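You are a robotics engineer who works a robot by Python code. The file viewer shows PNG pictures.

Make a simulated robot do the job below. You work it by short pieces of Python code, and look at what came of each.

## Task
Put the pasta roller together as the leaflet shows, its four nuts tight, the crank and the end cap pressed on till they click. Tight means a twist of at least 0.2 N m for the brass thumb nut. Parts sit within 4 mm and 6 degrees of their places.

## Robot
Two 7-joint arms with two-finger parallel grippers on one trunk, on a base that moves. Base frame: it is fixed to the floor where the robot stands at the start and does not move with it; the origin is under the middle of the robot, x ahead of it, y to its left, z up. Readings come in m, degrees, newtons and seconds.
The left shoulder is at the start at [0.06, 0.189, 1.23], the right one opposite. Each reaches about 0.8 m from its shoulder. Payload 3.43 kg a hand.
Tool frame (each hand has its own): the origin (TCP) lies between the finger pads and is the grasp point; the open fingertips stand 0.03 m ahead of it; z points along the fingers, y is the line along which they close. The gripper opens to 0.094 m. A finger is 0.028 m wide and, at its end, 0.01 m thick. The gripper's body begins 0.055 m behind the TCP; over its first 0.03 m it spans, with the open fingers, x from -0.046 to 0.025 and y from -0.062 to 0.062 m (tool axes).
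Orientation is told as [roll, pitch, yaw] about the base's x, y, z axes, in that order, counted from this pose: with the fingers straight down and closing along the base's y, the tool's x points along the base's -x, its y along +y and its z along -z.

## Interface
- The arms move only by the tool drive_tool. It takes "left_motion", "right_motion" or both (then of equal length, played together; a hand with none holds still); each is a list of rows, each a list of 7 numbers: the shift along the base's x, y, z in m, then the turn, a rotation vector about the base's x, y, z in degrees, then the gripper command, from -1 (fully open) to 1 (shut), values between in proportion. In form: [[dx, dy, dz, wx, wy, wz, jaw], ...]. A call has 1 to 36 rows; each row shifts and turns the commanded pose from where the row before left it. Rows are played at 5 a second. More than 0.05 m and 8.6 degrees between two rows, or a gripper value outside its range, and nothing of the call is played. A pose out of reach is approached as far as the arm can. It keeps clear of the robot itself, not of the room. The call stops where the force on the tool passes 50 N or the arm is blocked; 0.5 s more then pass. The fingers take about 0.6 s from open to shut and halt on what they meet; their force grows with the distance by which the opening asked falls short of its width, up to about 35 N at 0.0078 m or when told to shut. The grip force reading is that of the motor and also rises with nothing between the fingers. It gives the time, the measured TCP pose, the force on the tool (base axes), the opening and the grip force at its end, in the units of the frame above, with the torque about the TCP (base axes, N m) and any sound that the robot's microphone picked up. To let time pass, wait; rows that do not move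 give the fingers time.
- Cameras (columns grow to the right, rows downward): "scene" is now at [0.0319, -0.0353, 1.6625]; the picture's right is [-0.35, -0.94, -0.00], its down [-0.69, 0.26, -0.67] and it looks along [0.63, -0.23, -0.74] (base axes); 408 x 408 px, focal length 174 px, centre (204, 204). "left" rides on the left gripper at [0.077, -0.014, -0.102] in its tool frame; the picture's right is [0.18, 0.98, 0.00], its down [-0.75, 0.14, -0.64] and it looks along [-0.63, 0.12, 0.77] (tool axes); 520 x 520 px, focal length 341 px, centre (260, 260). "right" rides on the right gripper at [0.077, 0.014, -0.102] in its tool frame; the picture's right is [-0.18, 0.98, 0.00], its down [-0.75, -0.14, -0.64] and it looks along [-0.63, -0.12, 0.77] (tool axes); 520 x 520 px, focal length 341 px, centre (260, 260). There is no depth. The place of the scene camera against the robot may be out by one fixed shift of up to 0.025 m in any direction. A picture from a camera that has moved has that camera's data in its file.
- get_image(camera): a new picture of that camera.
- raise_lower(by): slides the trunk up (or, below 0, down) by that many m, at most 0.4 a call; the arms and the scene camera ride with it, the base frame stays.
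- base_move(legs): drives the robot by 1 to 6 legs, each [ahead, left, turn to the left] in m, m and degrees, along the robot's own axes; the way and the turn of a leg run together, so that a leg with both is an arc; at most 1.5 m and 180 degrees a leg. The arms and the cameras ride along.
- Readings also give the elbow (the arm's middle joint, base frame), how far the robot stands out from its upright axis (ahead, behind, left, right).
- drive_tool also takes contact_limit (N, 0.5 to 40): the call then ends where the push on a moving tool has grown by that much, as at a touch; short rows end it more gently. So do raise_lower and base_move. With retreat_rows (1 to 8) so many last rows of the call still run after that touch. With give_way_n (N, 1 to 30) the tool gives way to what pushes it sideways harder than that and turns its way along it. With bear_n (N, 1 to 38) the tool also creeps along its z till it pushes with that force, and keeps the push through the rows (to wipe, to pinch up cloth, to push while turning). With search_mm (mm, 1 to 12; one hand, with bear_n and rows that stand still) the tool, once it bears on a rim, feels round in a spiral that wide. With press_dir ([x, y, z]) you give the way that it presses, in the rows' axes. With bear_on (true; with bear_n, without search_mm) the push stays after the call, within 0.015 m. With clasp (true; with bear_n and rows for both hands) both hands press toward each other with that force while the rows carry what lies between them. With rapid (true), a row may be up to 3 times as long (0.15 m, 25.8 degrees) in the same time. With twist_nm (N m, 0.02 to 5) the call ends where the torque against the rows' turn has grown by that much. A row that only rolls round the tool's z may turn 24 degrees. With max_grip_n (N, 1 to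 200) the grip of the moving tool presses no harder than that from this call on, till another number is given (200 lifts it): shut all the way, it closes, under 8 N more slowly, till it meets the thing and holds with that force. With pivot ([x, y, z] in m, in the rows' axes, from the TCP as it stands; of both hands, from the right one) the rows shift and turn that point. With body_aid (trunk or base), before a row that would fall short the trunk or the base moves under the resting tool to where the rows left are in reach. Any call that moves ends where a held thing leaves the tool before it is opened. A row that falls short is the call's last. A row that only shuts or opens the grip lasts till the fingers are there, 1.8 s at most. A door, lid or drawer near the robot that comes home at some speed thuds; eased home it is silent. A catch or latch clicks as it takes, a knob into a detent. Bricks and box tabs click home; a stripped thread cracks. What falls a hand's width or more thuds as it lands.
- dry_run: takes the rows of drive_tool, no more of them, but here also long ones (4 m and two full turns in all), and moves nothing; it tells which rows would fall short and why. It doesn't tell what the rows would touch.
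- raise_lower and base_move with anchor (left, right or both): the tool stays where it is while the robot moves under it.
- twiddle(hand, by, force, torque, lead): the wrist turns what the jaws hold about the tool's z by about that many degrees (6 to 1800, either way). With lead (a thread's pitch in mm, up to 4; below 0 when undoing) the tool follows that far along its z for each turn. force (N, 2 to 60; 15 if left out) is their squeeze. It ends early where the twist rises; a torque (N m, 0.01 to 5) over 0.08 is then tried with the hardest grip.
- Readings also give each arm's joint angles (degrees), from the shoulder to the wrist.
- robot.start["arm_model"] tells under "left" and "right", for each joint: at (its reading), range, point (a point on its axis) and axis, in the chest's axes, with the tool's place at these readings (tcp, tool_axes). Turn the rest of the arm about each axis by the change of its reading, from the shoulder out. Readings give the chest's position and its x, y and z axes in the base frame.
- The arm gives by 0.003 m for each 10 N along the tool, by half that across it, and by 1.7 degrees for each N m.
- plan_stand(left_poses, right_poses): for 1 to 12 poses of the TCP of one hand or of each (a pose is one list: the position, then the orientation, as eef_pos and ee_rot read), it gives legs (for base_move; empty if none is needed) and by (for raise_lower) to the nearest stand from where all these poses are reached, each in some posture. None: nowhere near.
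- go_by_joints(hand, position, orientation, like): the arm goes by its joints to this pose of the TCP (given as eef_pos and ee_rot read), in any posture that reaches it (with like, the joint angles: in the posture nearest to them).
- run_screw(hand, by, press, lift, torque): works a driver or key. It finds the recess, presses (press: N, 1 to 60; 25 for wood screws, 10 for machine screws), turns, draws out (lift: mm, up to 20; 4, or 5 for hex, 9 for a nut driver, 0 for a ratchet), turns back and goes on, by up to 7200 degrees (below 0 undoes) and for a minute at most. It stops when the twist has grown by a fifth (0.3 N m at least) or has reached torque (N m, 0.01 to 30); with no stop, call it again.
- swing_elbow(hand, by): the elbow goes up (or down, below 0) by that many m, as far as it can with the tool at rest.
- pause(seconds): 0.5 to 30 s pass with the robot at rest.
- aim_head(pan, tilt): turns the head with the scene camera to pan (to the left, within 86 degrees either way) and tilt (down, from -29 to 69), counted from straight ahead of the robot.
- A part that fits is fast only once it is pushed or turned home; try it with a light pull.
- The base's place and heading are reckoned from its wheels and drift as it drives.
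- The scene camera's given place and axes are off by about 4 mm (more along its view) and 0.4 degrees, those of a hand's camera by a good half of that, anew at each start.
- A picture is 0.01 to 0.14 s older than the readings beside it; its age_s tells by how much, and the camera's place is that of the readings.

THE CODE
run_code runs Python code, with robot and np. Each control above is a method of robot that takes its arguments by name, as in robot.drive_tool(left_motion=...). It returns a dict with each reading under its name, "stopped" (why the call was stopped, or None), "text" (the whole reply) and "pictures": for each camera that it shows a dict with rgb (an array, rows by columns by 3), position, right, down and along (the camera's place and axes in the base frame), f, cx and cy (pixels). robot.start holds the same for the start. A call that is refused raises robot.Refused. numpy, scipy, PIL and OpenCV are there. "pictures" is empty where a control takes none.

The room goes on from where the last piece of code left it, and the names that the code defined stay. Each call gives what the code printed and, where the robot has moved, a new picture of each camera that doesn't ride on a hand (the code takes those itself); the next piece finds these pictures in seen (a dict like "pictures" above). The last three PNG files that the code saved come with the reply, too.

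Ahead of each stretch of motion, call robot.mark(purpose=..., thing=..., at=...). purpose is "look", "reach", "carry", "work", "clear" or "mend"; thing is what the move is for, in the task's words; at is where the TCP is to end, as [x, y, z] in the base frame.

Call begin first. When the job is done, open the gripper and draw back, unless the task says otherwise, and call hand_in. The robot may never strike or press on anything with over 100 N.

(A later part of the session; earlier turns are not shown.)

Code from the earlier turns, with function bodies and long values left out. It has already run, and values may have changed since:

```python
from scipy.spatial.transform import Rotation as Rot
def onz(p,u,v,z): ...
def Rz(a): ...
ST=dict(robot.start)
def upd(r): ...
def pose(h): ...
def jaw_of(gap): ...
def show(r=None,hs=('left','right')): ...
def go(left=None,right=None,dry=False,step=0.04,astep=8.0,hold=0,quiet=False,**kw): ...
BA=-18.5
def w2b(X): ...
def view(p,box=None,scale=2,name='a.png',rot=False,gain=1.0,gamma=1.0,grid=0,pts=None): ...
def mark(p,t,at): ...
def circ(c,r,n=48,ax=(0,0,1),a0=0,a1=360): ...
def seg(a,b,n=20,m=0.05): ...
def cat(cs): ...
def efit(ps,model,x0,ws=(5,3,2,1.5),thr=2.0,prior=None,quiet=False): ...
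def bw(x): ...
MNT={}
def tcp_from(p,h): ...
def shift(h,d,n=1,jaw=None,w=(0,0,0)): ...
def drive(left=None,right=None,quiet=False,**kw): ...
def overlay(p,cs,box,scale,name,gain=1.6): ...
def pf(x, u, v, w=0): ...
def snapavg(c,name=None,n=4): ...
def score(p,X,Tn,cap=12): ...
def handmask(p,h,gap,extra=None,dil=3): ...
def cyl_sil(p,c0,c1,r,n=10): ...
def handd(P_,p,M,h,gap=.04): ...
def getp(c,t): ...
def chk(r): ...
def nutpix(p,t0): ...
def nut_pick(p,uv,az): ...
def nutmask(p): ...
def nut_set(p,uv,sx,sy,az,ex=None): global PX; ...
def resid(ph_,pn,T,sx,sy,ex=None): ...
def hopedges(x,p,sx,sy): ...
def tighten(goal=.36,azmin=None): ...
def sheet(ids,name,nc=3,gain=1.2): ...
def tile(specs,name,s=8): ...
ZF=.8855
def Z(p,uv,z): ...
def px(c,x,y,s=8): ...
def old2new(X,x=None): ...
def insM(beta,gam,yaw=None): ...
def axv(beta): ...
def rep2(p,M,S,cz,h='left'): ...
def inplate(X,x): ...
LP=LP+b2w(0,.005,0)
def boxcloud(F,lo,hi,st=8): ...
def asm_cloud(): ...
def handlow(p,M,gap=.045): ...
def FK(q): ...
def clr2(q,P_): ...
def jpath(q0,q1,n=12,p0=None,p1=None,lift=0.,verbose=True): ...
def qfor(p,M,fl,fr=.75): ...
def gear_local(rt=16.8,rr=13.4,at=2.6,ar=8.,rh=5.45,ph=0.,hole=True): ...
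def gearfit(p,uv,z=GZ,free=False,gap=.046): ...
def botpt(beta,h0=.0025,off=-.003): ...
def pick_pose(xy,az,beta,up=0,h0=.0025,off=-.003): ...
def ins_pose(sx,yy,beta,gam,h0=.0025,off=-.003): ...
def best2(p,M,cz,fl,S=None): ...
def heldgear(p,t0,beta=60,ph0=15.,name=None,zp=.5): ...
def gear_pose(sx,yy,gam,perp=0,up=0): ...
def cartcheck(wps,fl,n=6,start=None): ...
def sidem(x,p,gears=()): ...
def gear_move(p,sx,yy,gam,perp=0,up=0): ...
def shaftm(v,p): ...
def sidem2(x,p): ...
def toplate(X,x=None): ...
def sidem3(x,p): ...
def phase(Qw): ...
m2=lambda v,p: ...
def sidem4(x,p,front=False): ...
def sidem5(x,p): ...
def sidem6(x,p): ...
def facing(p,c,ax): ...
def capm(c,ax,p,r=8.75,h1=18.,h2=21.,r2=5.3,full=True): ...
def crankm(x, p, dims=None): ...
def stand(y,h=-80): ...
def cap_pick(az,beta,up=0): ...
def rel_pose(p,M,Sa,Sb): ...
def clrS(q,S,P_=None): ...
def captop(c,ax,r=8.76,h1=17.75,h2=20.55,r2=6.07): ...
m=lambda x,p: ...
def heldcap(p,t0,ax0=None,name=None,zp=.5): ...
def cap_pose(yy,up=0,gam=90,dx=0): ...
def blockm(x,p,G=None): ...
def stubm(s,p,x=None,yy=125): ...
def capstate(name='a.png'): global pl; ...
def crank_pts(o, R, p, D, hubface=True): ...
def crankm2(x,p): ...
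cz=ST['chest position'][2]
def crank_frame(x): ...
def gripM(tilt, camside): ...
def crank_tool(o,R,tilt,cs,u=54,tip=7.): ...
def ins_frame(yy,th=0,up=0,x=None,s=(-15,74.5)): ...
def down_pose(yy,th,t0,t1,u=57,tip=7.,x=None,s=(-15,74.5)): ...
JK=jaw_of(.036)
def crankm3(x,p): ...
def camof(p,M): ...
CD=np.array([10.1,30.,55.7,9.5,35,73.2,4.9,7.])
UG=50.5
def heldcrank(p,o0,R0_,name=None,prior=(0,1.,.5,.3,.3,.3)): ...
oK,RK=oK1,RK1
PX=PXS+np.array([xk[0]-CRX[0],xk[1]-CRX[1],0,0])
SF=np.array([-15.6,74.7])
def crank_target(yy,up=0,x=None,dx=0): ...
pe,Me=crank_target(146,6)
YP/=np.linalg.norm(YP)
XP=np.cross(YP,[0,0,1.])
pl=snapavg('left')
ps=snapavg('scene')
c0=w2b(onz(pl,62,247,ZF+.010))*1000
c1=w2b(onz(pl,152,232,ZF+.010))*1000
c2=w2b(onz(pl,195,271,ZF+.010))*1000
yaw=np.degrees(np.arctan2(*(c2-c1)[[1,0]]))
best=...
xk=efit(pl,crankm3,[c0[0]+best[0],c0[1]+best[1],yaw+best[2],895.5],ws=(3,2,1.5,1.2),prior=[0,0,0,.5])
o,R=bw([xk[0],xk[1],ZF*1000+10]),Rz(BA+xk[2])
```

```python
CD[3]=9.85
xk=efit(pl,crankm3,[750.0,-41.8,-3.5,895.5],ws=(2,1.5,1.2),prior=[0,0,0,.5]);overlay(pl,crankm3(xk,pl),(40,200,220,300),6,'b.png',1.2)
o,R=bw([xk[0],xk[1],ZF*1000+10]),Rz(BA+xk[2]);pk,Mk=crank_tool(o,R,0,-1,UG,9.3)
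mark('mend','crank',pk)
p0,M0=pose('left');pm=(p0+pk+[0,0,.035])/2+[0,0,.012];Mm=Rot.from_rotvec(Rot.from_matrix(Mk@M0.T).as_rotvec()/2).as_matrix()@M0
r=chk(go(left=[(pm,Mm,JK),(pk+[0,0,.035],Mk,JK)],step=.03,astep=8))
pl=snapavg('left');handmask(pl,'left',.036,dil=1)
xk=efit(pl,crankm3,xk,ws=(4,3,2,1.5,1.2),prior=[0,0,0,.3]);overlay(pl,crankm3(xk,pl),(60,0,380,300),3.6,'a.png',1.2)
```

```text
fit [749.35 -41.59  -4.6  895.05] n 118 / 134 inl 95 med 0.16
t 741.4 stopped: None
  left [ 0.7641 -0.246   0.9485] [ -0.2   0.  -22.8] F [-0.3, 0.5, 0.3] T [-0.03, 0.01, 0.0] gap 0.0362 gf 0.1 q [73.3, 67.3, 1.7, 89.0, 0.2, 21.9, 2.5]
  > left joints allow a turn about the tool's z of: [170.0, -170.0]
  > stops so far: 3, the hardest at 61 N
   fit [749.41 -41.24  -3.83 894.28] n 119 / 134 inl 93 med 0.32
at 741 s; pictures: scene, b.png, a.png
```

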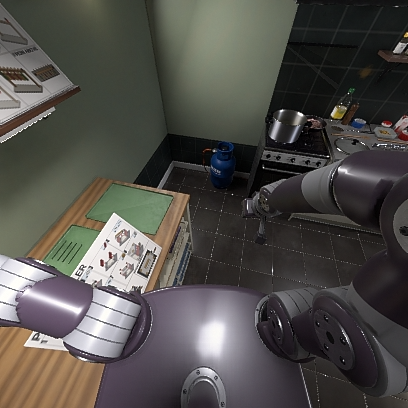

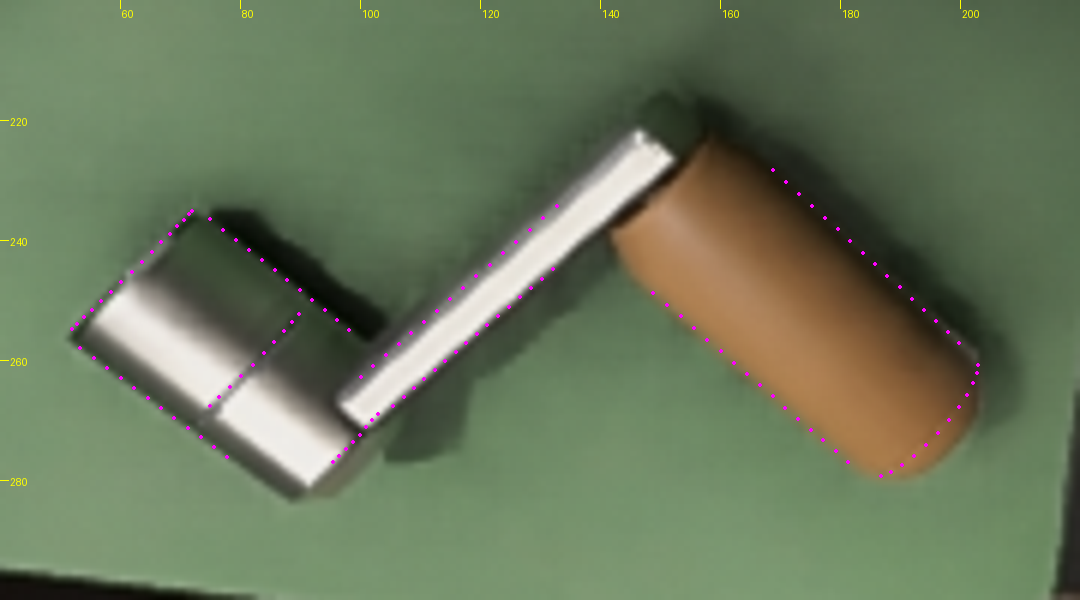

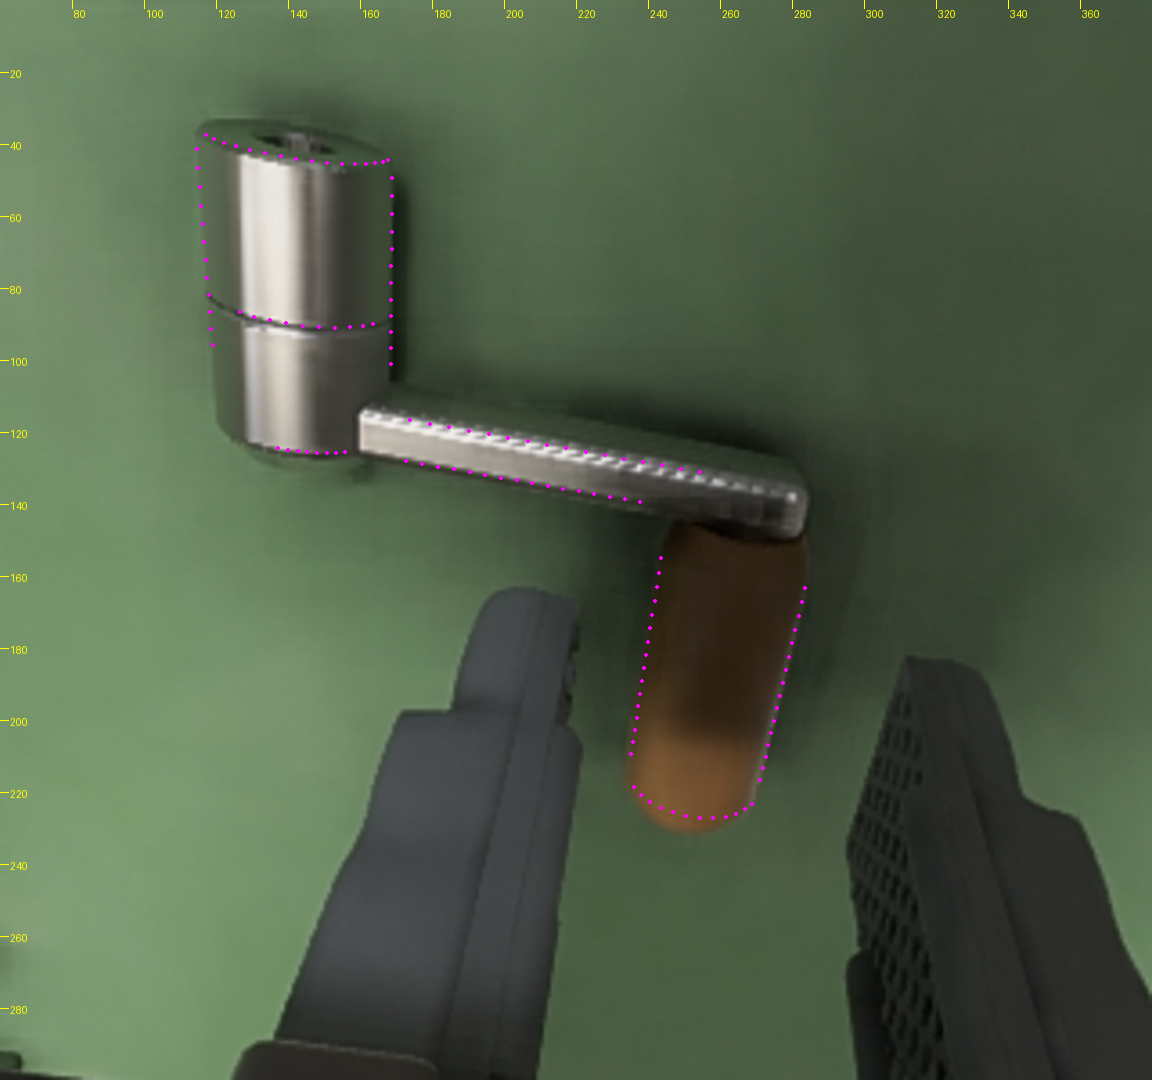

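```python
o,R=bw([xk[0],xk[1],ZF*1000+9.5]),Rz(BA+xk[2]);pk,Mk=crank_tool(o,R,0,-1,UG,9.8);a,B=tcp_from(pl,'left');pk=pk-Mk@np.array([0,.0006,0])
d=pk-a;w=np.degrees(Rot.from_matrix(Mk@B.T).as_rotvec());print(d,w)
chk(drive(left=shift('left',d+np.array([0,0,.014]),2,w=w),quiet=True))
r=drive(left=shift('left',[0,0,-.011],3)+shift('left',[0,0,-.007],5),contact_limit=3)
pl=snapavg('left');handmask(pl,'left',.036,dil=1)
xk2=efit(pl,crankm3,xk,ws=(4,3,2,1.5,1.2),prior=[0,0,0,.2]);overlay(pl,crankm3(xk2,pl),(60,0,380,300),3.6,'a.png',1.2)
a,B=tcp_from(pl,'left');o2,R2=bw([xk2[0],xk2[1],xk2[3]]),Rz(BA+xk2[2]);print(B.T@(o2+R2@[UG/1000,CD[2]/1000,0]-a),np.degrees(Rot.from_matrix(R2@gripM(0,-1)@B.T).as_rotvec()))
```

```text
[ 0.0002 -0.0003 -0.0355] [0.0587 0.043  0.5523]
t 744.3 stopped: stopped in row 8 (left hand): the force on the tool changed by as much as was asked; the commanded pose now lies on the row's line, as far along as the tool got
  left [ 0.7649 -0.2457  0.9147] [  0.    0.  -22.5] F [-0.1, 0.2, 0.0] T [0.05, 0.01, 0.01] gap 0.0362 gf 0.2 q [73.4, 73.1, 2.2, 83.9, 0.0, 20.7, 2.8]
  > left joints allow a turn about the tool's z of: [170.0, -170.0]
  > stops so far: 3, the hardest at 61 N
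  > stopped in row 8 (left hand): the force on the tool changed by as much as was asked; the commanded pose now lies on the row's line, as far along as the tool got
   fit [750.44 -41.31  -3.77 894.26] n 110 / 134 inl 83 med 0.32
[ 0.0021 -0.0002  0.0193] [0.0619 0.1294 0.3299]
at 744 s; pictures: scene, a.png
```

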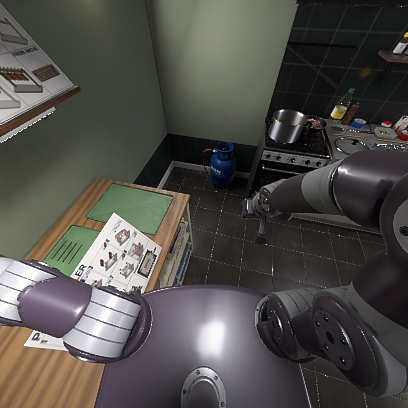

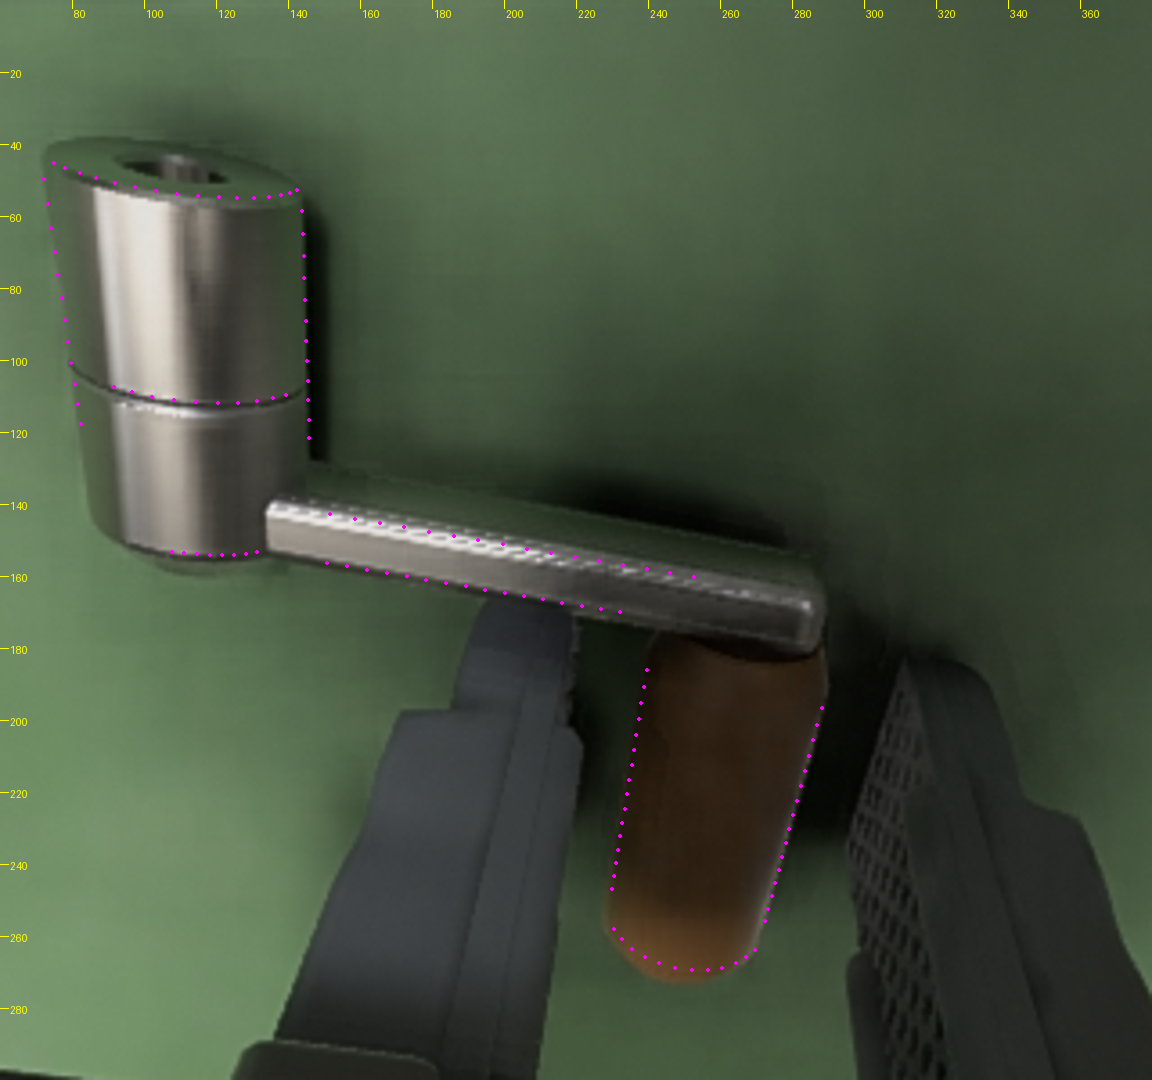

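```python
r=chk(drive(left=shift('left',[0,0,0],1,jaw=jaw_of(.026))+shift('left',[0,0,0],3,jaw=1.),max_grip_n=25))
pA=snapavg('left')
oK0,RK0=B.T@(o2-a),B.T@R2
oK,RK,v=heldcrank(pA,oK0,RK0)
r=chk(drive(left=shift('left',[0,0,.015],2)))
pB=snapavg('left');_,_,v=heldcrank(pB,oK,RK)
r=upd(robot.pause(seconds=1.5));show(r,['left'])
pC=snapavg('left');_,_,v=heldcrank(pC,oK,RK,'a.png')
import cv2
def lshift(p,q,box):
    g=lambda p:np.asarray(p['rgb'],np.float32).mean(2)[box[1]:box[3],box[0]:box[2]]
    W=np.eye(2,3,dtype=np.float32)
    try: cc,W=cv2.findTransformECC(g(p),g(q),W,cv2.MOTION_TRANSLATION)
    except Exception as e: return None
    return W[:,2].round(2)
for bx in((70,30,150,70),(75,135,160,165),(255,150,295,190),(235,250,275,280)): print(bx,lshift(pA,pB,bx),lshift(pB,pC,bx))
```

```text
t 745.8 stopped: None
  left [ 0.7646 -0.246   0.9147] [  0.    0.1 -22.6] F [0.4, 0.0, 0.4] T [0.02, -0.02, -0.03] gap 0.0189 gf 22.6 q [73.3, 73.2, 2.2, 83.7, -0.1, 21.0, 2.9]
  > left joints allow a turn about the tool's z of: [170.0, -170.0]
  > stops so far: 3, the hardest at 61 N
   fit [ 0.27  0.73 -1.65 -1.46  0.92  0.05] n 72 / 134 inl 66 med 0.16
t 746.7 stopped: None
  left [ 0.7656 -0.2465  0.93  ] [  0.    0.1 -22.6] F [0.5, -0.1, 0.3] T [0.02, -0.01, 0.03] gap 0.0189 gf 22.2 q [73.2, 70.6, 2.2, 85.6, -0.1, 21.6, 3.0]
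  > left joints allow a turn about the tool's z of: [170.0, -170.0]
  > stops so far: 3, the hardest at 61 N
   fit [ 0.52  0.25 -1.54 -2.44 -2.59  0.79] n 84 / 134 inl 66 med 0.26
t 748.2 stopped: None
  left [ 0.7654 -0.2463  0.9305] [  0.    0.1 -22.6] F [-0.8, -0.4, -0.3] T [-0.01, -0.01, -0.03] gap 0.0189 gf 21.8 q [73.3, 70.5, 2.3, 85.7, -0.1, 21.6, 3.0]
  > stops so far: 3, the hardest at 61 N
   fit [ 0.13  0.47 -0.93 -1.91 -2.21  0.97] n 81 / 134 inl 65 med 0.25
(70, 30, 150, 70) [-0.01  0.16] [ 0.02 -0.01]
(75, 135, 160, 165) [ 0.03 -0.02] [-0.03 -0.02]
(255, 150, 295, 190) [ 0.27 -0.63] [-0.01 -0.06]
(235, 250, 275, 280) [0.08 1.14] [-0.   -0.01]
at 748 s; pictures: scene, a.png
```

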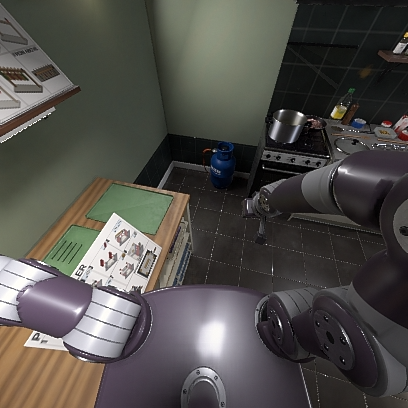

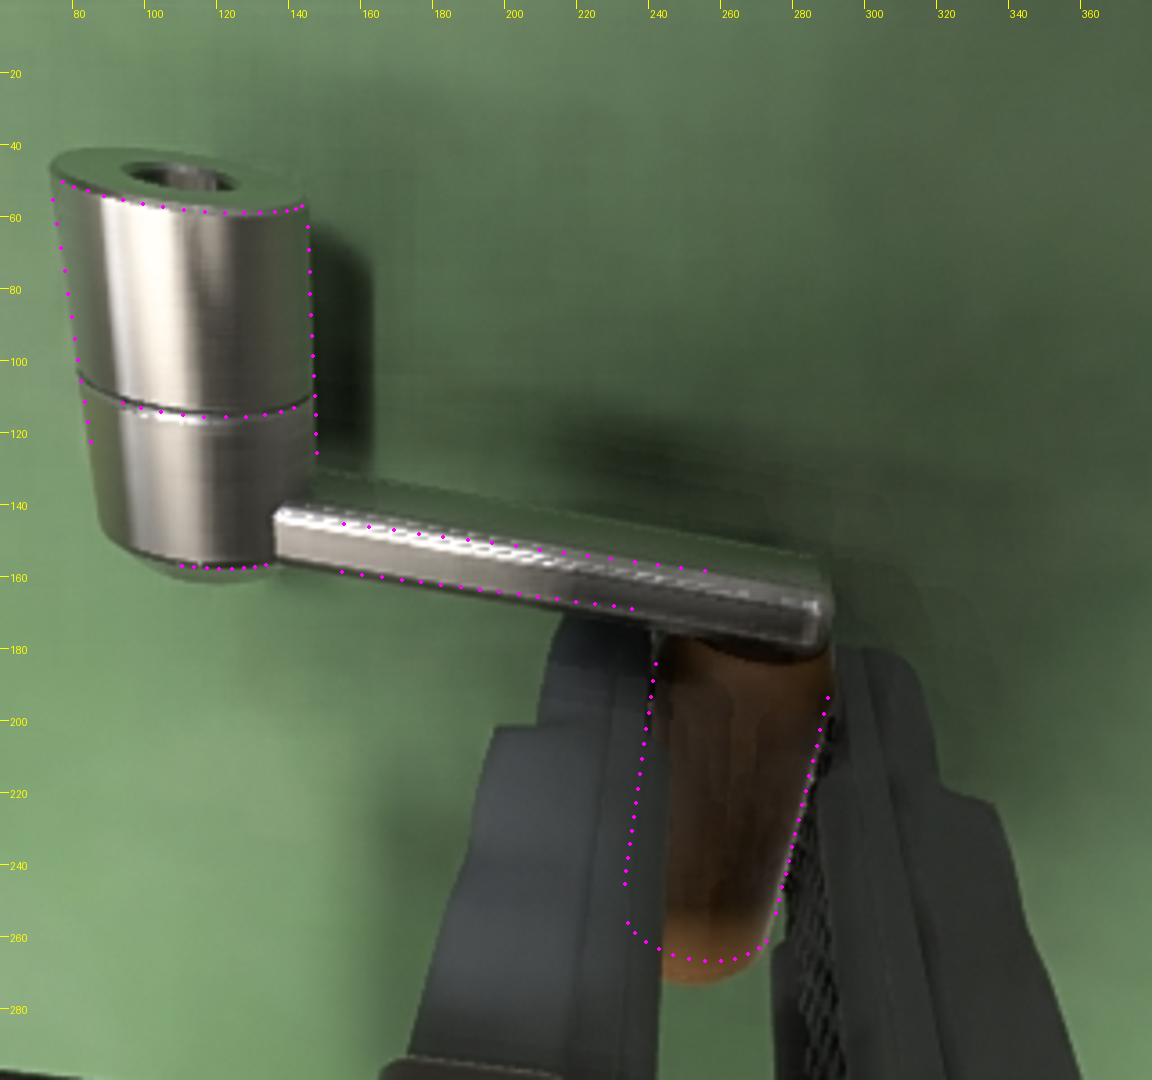

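```python
def hubm(o,R,p,rh=10.1,rb=4.45,face=True,L=30.):
    F=lambda u,v=0,w=0:o+R@np.array([u,v,w])/1000;ax=R[:,0];f0=facing(p,F(0),ax)
    cs=cyl_sil(p,F(1),F(23),rh/1000,14)+[circ(F(.3),rh/1000,14,ax,f0-70,f0+70),circ(F(16),rh/1000,14,ax,f0-70,f0+70),circ(F(L),rh/1000,8,ax,f0-40,f0+40)]
    if face: cs+=[circ(F(0),rb/1000,20,ax),circ(F(0),(rh-.3)/1000,14,ax,f0+110,f0+250)]
    return cat(cs)
def hubfit(p,o0,R0_,prior,name=None,face=True):
    a,B=tcp_from(p,'left');handmask(p,'left',.022,dil=1)
    def pq(v): return o0+R0_@v[:3]/1000,R0_@Rot.from_rotvec(np.radians([0,v[3],v[4]])).as_matrix()
    def m(v,p): t,Q=pq(v);return hubm(a+B@t,B@Q,p,face=face)
    v=efit(p,m,np.zeros(5),ws=(3,2,1.5,1.2),prior=prior)
    if name: overlay(p,m(v,p),(50,20,190,180),7,name,1.4)
    return pq(v)+(v,)
for p_ in(pA,pB,pC): o_,R_,v=hubfit(p_,oK0,RK0,[0,0,1.,1,.5],'a.png');print(o_)
oK,RK=o_,R_;print(oK0,np.degrees(Rot.from_matrix(RK@gripM(0,-1)).as_rotvec()))
pe,Me=crank_target(146,4);p0,M0=pose('left')
pm=np.r_[(p0+(pe-p0)*.55)[:2],p0[2]+.022];Mm=Rot.from_rotvec(Rot.from_matrix(Me@M0.T).as_rotvec()*.6).as_matrix()@M0
cartcheck([(pm,Mm),(pe,Me)],False,3);print(w2b(pm))
```

```text
fit [ 0.55  1.06  1.36  0.34 -0.24] n 89 / 98 inl 86 med 0.2
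[ 0.0518 -0.0552  0.0179]
   fit [ 0.57  1.01  1.29  0.26 -0.16] n 89 / 98 inl 84 med 0.18
[ 0.0517 -0.0552  0.0179]
   fit [ 0.56  1.03  1.34  0.25 -0.16] n 88 / 98 inl 84 med 0.17
[ 0.0517 -0.0552  0.0179]
[ 0.0523 -0.0562  0.0192] [-0.0073  0.3945 -0.1717]
   [0.806 0.058 0.938] [79, 54, 36, 62, 0, 28, -21] arm-leaf 0.127 hand-leaf 0.107 hand-asm 0.222 low 0.908
   [0.808 0.107 0.945] [86, 54, 35, 62, 0, 29, -46] arm-leaf 0.130 hand-leaf 0.110 hand-asm 0.178 low 0.915
   [0.811 0.156 0.952] [92, 52, 40, 55, 0, 33, -69] arm-leaf 0.129 hand-leaf 0.128 hand-asm 0.130 low 0.922
   [0.812 0.197 0.965] [97, 53, 36, 56, 0, 35, -86] arm-leaf 0.137 hand-leaf 0.132 hand-asm 0.096 low 0.935
   [0.814 0.237 0.978] [101, 55, 31, 56, 1, 38, -103] arm-leaf 0.151 hand-leaf 0.138 hand-asm 0.068 low 0.948
   [0.816 0.277 0.991] [105, 58, 27, 54, 1, 42, -119] arm-leaf 0.168 hand-leaf 0.148 hand-asm 0.055 low 0.961
[0.8105 0.1564 0.9525]
at 748 s; pictures: a.png
```

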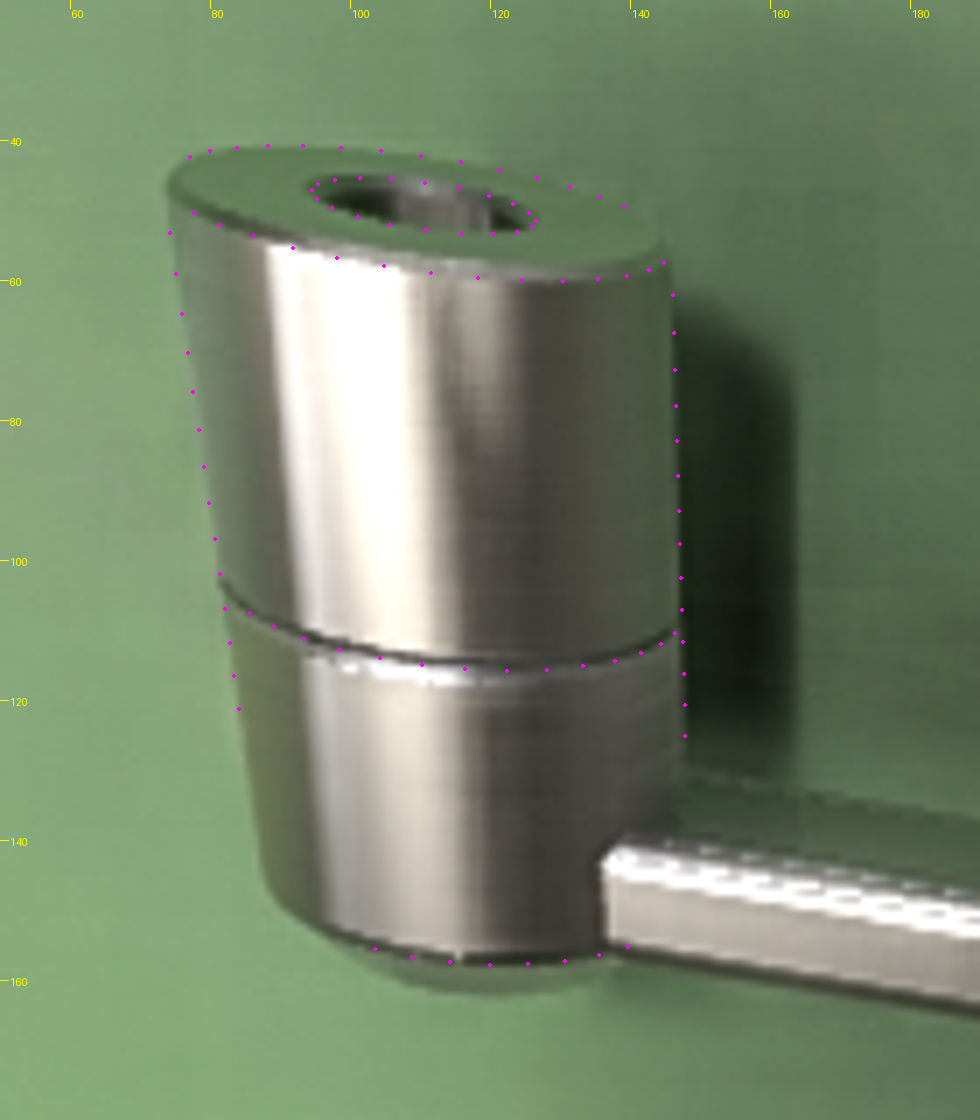

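```python
cm_=MNT['left'][0];oK=cm_+(oK-cm_)*(.0186-cm_[2])/(oK[2]-cm_[2]);print(oK);oKv=o_.copy()
pe,Me=crank_target(146,3)
mark('carry','crank to the front stub',pe)
p1=p0+(pm-p0)*.06+[0,0,.004];M1=Rot.from_rotvec(Rot.from_matrix(Mm@M0.T).as_rotvec()*.06).as_matrix()@M0
r=chk(go(left=[(p1,M1,1.),(pm,Mm,1.),(pe-YP*.008,Me,1.),(pe,Me,1.)],step=.022,astep=5))
pl=snapavg('left');o_,R_,v=hubfit(pl,oKv,RK,[0,0,.3,1,.5])
def topm(x,p,cap=None):
    F=lambda u,v,w:pf(x,u,v,w);cap=(14.3,133.8,74.7) if cap is None else cap
    return cat([seg(F(-72,-119.8,0),F(72,-119.8,0),40,0),seg(F(75,-116,0),F(75,-96,0),10,0),seg(F(-72,-120,-11),F(72,-120,-11),20,0)]+cyl_sil(p,F(cap[0],-cap[1]+20,cap[2]),F(cap[0],-cap[1]+3,cap[2]),.009,8)+[circ(F(cap[0],-cap[1],cap[2]),.0059,16,ax=YP)])
overlay(pl,topm(PX,pl),(0,0,520,330),2.2,'a.png',1.5)
```

```text
[ 0.0516 -0.0554  0.0186]
t 753.2 stopped: None
  left [0.8621 0.0033 0.9887] [  -0.2   -0.6 -111. ] F [0.3, -0.4, -1.3] T [-0.04, -0.04, 0.01] gap 0.0189 gf 22.1 q [105.8, 70.1, -1.8, 74.1, 0.9, 38.0, -118.8]
  > left joints allow a turn about the tool's z of: [50.0, -290.0]
  > stops so far: 3, the hardest at 61 N
   fit [ 0.25 -0.46 -1.28 -0.1  -0.17] n 94 / 98 inl 80 med 0.22
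at 753 s; pictures: scene, a.png
```

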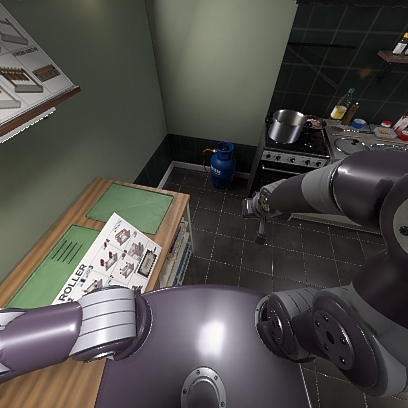

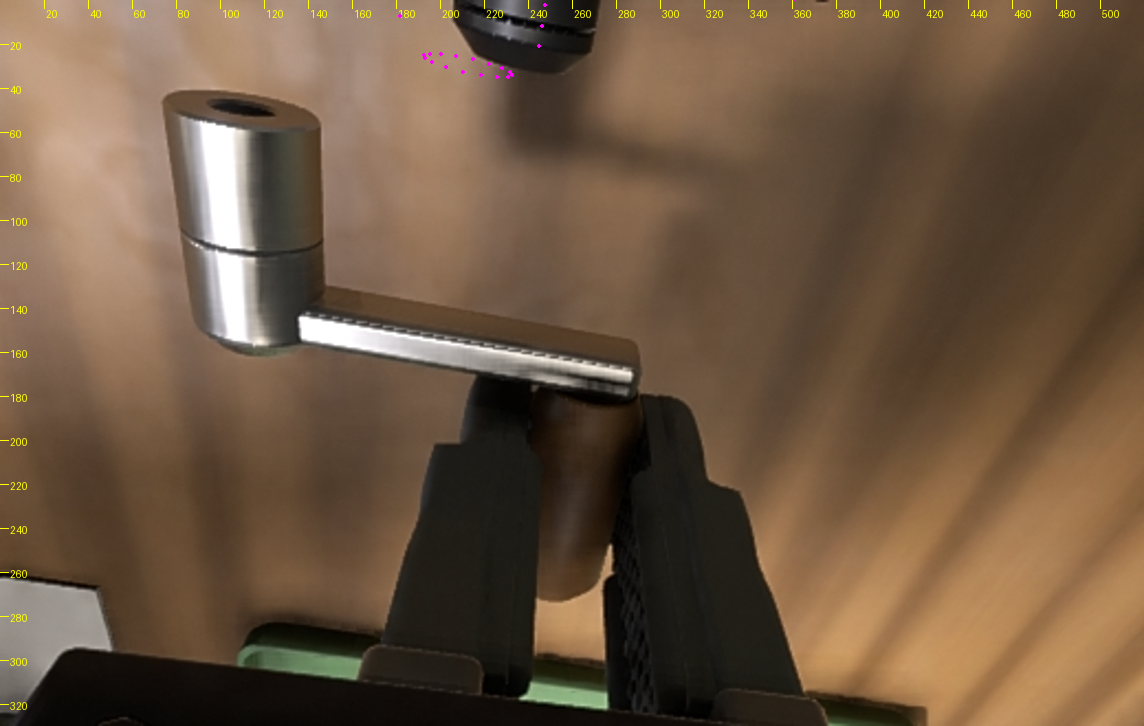

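```python
def capside(c,p):
    A=-YP;f=facing(p,c,A)   # c: centre of the cap's bottom face
    return cat([circ(c+A*.02055,.00593,14,A,f-75,f+75),circ(c+A*.01775,.009,18,A,f-80,f+80)]+cyl_sil(p,c+A*.012,c+A*.0175,.009,4))
CAPS=(14.5,113.3,74.8)
m=lambda v,p:capside(pf([v[0],v[1],PX[2],v[2]],CAPS[0],-CAPS[1],CAPS[2]),p)
best=max(((dx,dy) for dx in np.arange(4,12,.5) for dy in np.arange(-3,3,.5)),key=lambda t:score(pl,*m([PX[0]+t[0],PX[1]+t[1],PX[3]],pl)));print(best)
v=efit(pl,m,[PX[0]+best[0],PX[1]+best[1],PX[3]],ws=(2,1.5),prior=[0,0,1]);overlay(pl,m(v,pl),(190,0,290,50),10,'b.png',2)
PX=np.array([v[0],v[1],PX[2],v[2]])
a,B=tcp_from(pl,'left');pe,Me=crank_target(133,0);d=pe-a;w=np.degrees(Rot.from_matrix(Me@B.T).as_rotvec());print(d@XP,d@YP,d[2],w)
r=chk(drive(left=shift('left',d-YP*.005,2,w=w)+shift('left',YP*.005,2)))
pl=snapavg('left');o_,R_,v=hubfit(pl,oKv,RK,[0,0,.3,1,.5])
overlay(pl,cat([topm(PX,pl)]+cyl_sil(pl,pf(PX,SF[0],-126,SF[1]),pf(PX,SF[0],-112,SF[1]),.0037,10)),(40,0,420,200),3,'a.png',1.5)
```

```text
(np.float64(6.5), np.float64(1.5))
   fit [792.5  477.69 894.12] n 31 / 40 inl 25 med 0.17
0.006257184504216506 0.012935154603328879 0.00010467607102648824 [ 0.2697 -0.2452 -0.3805]
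t 754.2 stopped: None
  left [0.8728 0.0132 0.9885] [   0.1   -0.2 -111.4] F [0.6, -0.3, -0.8] T [-0.01, -0.02, 0.05] gap 0.0189 gf 22.6 q [106.5, 71.9, -2.7, 71.0, 0.4, 39.8, -119.4]
  > left joints allow a turn about the tool's z of: [50.0, -290.0]
  > stops so far: 3, the hardest at 61 N
   fit [ 0.27 -0.47 -1.33 -0.11 -0.17] n 91 / 98 inl 77 med 0.2
at 754 s; pictures: scene, b.png, a.png
```

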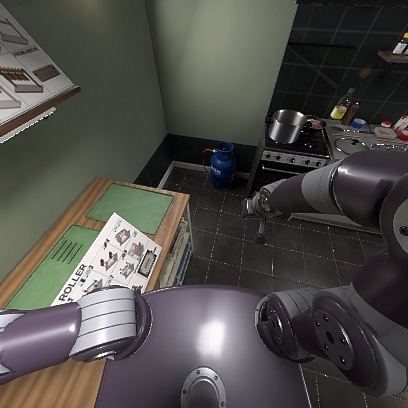

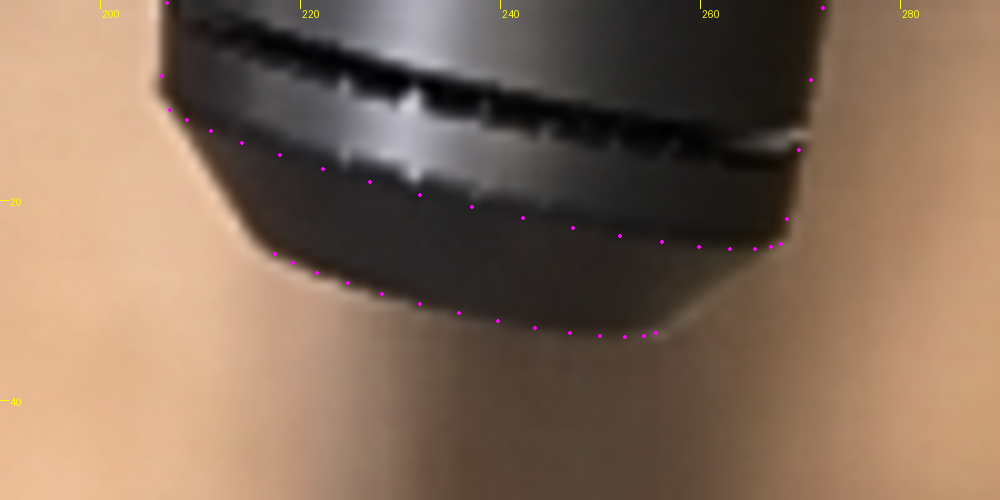

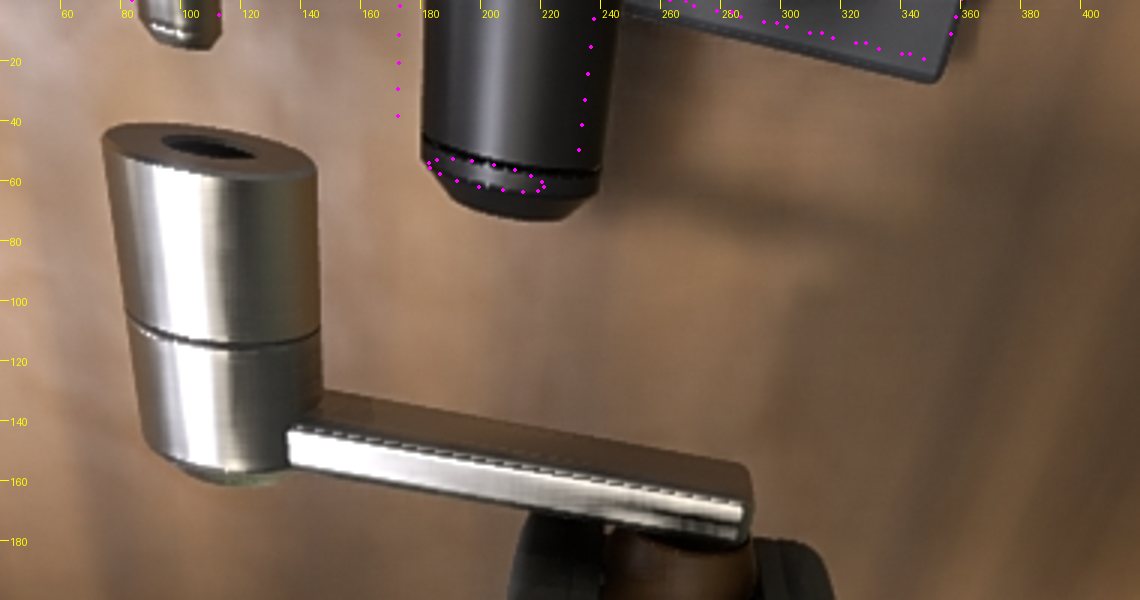

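```python
def stubside(c,p,L=5):
    A=-YP;f=facing(p,c,A);return cat([circ(c,.0024,10,A,f-70,f+70),circ(c-A*.0013,.0037,10,A,f-70,f+70)]+cyl_sil(p,c-A*.0015,c-A*L/1000,.0037,6))
def topm2(v,p):
    x=v[:4];F=lambda u,v_,w:pf(x,u,v_,w)
    c=F(CAPS[0],-CAPS[1],CAPS[2]);A=F(0,-1,0)-F(0,0,0);A/=np.linalg.norm(A);f=facing(p,c,A)
    return cat([circ(c+A*.02055,.00593,14,A,f-75,f+75),circ(c+A*.01775,.009,18,A,f-80,f+80)]+cyl_sil(p,c+A*.003,c+A*.0175,.009,14)+[stubside(F(v[4],-v[5],SF[1]),p),seg(F(20,-v[6],0),F(72,-v[6],0),24,0),seg(F(75,-118,0),F(75,-104,0),10,0)])
handmask(pl,'left',.022,dil=1)
v0=np.r_[PX+[2,-3,0,0],SF[0],126,120]
best=max(((dx,dy) for dx in np.arange(-2,2,.5) for dy in np.arange(-2,2,.5)),key=lambda t:score(pl,*topm2(v0+np.r_[t,0,0,0,0,0],pl)));print(best);v0[:2]+=best
v=efit(pl,topm2,v0,ws=(4,3,2,1.5),prior=[0,0,1,.1,.5,.1,.3]);overlay(pl,topm2(v,pl),(70,0,370,90),3.8,'a.png',1.8)
a,B=tcp_from(pl,'left')
print('hub vis',toplate(a+B@o_,v[:4]),'hub phys',toplate(a+B@oK,v[:4]),'hub rear',toplate(a+B@(oK+RK[:,0]*.03),v[:4]))
ext=[a+B@(o_-R_[:,0]*s_/1000) for s_ in range(0,14)]
overlay(pl,np.vstack([topm2(v,pl)[0],ext]),(70,0,150,65),13,'b.png',1.5)
```

```text
(np.float64(0.0), np.float64(0.5))
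   fit [794.52 475.47  -2.68 894.59 -16.16 125.72 120.68] n 97 / 126 inl 83 med 0.12
hub vis [ -15.6921 -134.4038   73.885 ] hub phys [ -15.4724 -134.2957   74.4848] hub rear [ -15.4992 -164.2956   74.4252]
at 754 s; pictures: a.png, b.png
```

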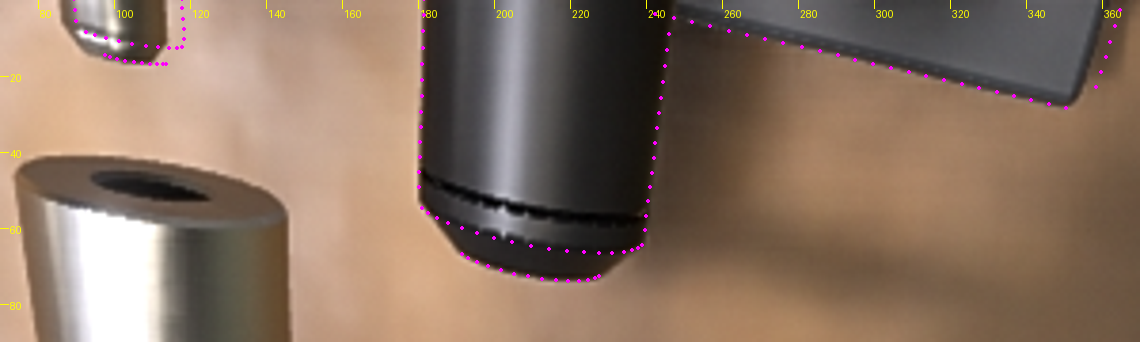

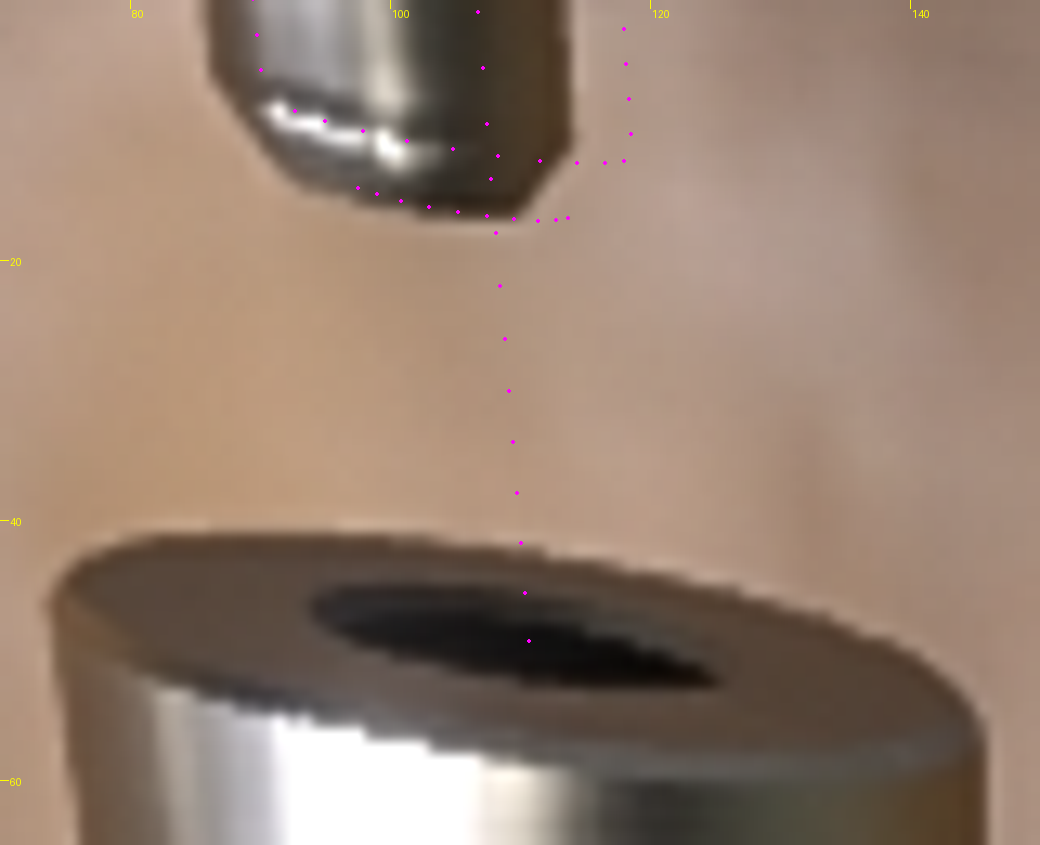

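```python
CAPS=(15.7,113.3,74.8)
v=efit(pl,topm2,np.r_[v[0]-1.2,v[1:4],-16.1,v[5:]],ws=(2,1.5,1.2),prior=[0,0,1,.1,.1,.1,.3]);VT=v.copy()
hp=toplate(a+B@oK,v[:4]);print(hp)
PX=v[:4].copy();SF=np.array([v[4],74.7]);YP=pf(PX,0,1,0)-pf(PX,0,0,0);YP/=np.linalg.norm(YP);XP=np.cross(YP,[0,0,1.])
dx,dz=SF[0]-hp[0],SF[1]-hp[2];print(dx,dz)
assert abs(dx)<3.2 and abs(dz)<2.5
mark('work','crank on the front stub',pose('left')[0]+YP*.022)
r=drive(left=shift('left',XP*dx/1000+np.array([0,0,dz/1000])+YP*.002,1)+shift('left',YP*.025,9),contact_limit=4)
F=np.array(ST['left_contact_force']);print('F',np.round([F@XP,F@YP,F[2]],1),r.get('heard'))
pl=snapavg('left');o_,R_,vv=hubfit(pl,oKv,RK,[0,0,.3,1,.5],face=False);view(pl,(30,0,400,200),3,'a.png',gain=1.5,grid=20)
a,B=tcp_from(pl,'left');print(toplate(a+B@oK))
```

```text
fit [793.57 475.37  -2.84 893.82 -16.33 125.93 120.45] n 102 / 126 inl 93 med 0.11
[ -14.1532 -134.1978   75.2533]
-2.173590949343346 -0.5532833727761926
t 755.8 stopped: stopped in row 5 (left hand): the force on the tool changed by as much as was asked; the commanded pose now lies on the row's line, as far along as the tool got
  left [0.8736 0.0227 0.9881] [   0.    -0.2 -111.4] F [-0.4, -0.7, -0.2] T [0.01, -0.03, 0.02] gap 0.0189 gf 21.9 q [107.4, 72.4, -2.7, 70.2, 0.4, 40.2, -120.4]
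  > left joints allow a turn about the tool's z of: [50.0, -290.0]
  > stops so far: 3, the hardest at 61 N
  > stopped in row 5 (left hand): the force on the tool changed by as much as was asked; the commanded pose now lies on the row's line, as far along as the tool got
F [-0.1 -0.8 -0.2] None
   fit [ 0.35 -0.49 -1.24  0.01 -0.28] n 62 / 64 inl 49 med 0.18
[ -17.7974 -123.9089   75.2126]
at 756 s; pictures: scene, a.png
```

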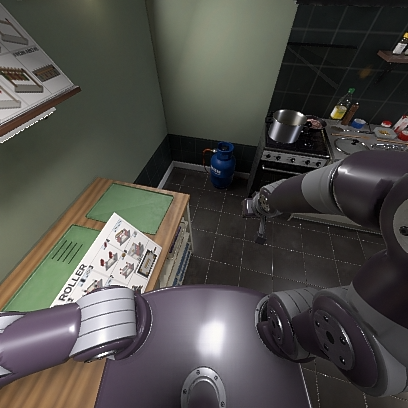

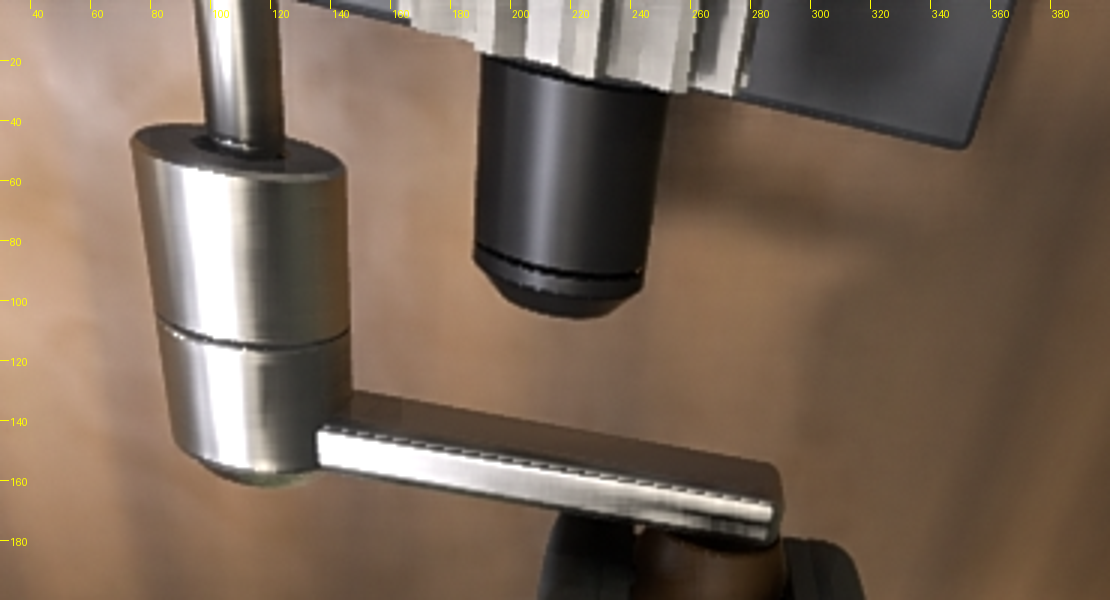

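```python
view(pl,(80,25,140,70),18,'a.png',gain=2.2,gamma=.8,grid=5)
def topm3(v,p):
    x=v[:4];F=lambda u,v_,w:pf(x,u,v_,w)
    c=F(CAPS[0],-CAPS[1],CAPS[2]);A=F(0,-1,0)-F(0,0,0);A/=np.linalg.norm(A);f=facing(p,c,A)
    return cat([circ(c+A*.02055,.00593,14,A,f-75,f+75),circ(c+A*.01775,.009,18,A,f-80,f+80)]+cyl_sil(p,c+A*.003,c+A*.0175,.009,14)+cyl_sil(p,F(v[4],-114,SF[1]),F(v[4],-122,SF[1]),.0037,14)+[seg(F(38,-v[5],0),F(72,-v[5],0),24,0),seg(F(75,-118,0),F(75,-98,0),14,0)])
v0=np.r_[PX,SF[0],120.45]
best=max(((dx,dy) for dx in np.arange(-3,3,.5) for dy in np.arange(-3,3,.5)),key=lambda t:score(pl,*topm3(v0+np.r_[t,0,0,0,0],pl)));print(best);v0[:2]+=best
v=efit(pl,topm3,v0,ws=(3,2,1.5,1.2),prior=[0,0,1,.02,.1,.3]);overlay(pl,topm3(v,pl),(70,0,370,120),3.8,'b.png',1.8)
print('hub vis',toplate(a+B@o_,v[:4]),'hub phys',toplate(a+B@oK,v[:4]))
```

```text
(np.float64(-1.0), np.float64(1.5))
   fit [792.9  476.89  -2.87 894.39 -16.43 120.24] n 118 / 126 inl 108 med 0.14
hub vis [ -17.206  -125.5946   74.1299] hub phys [ -16.9699 -125.4008   74.6383]
at 756 s; pictures: a.png, b.png
```

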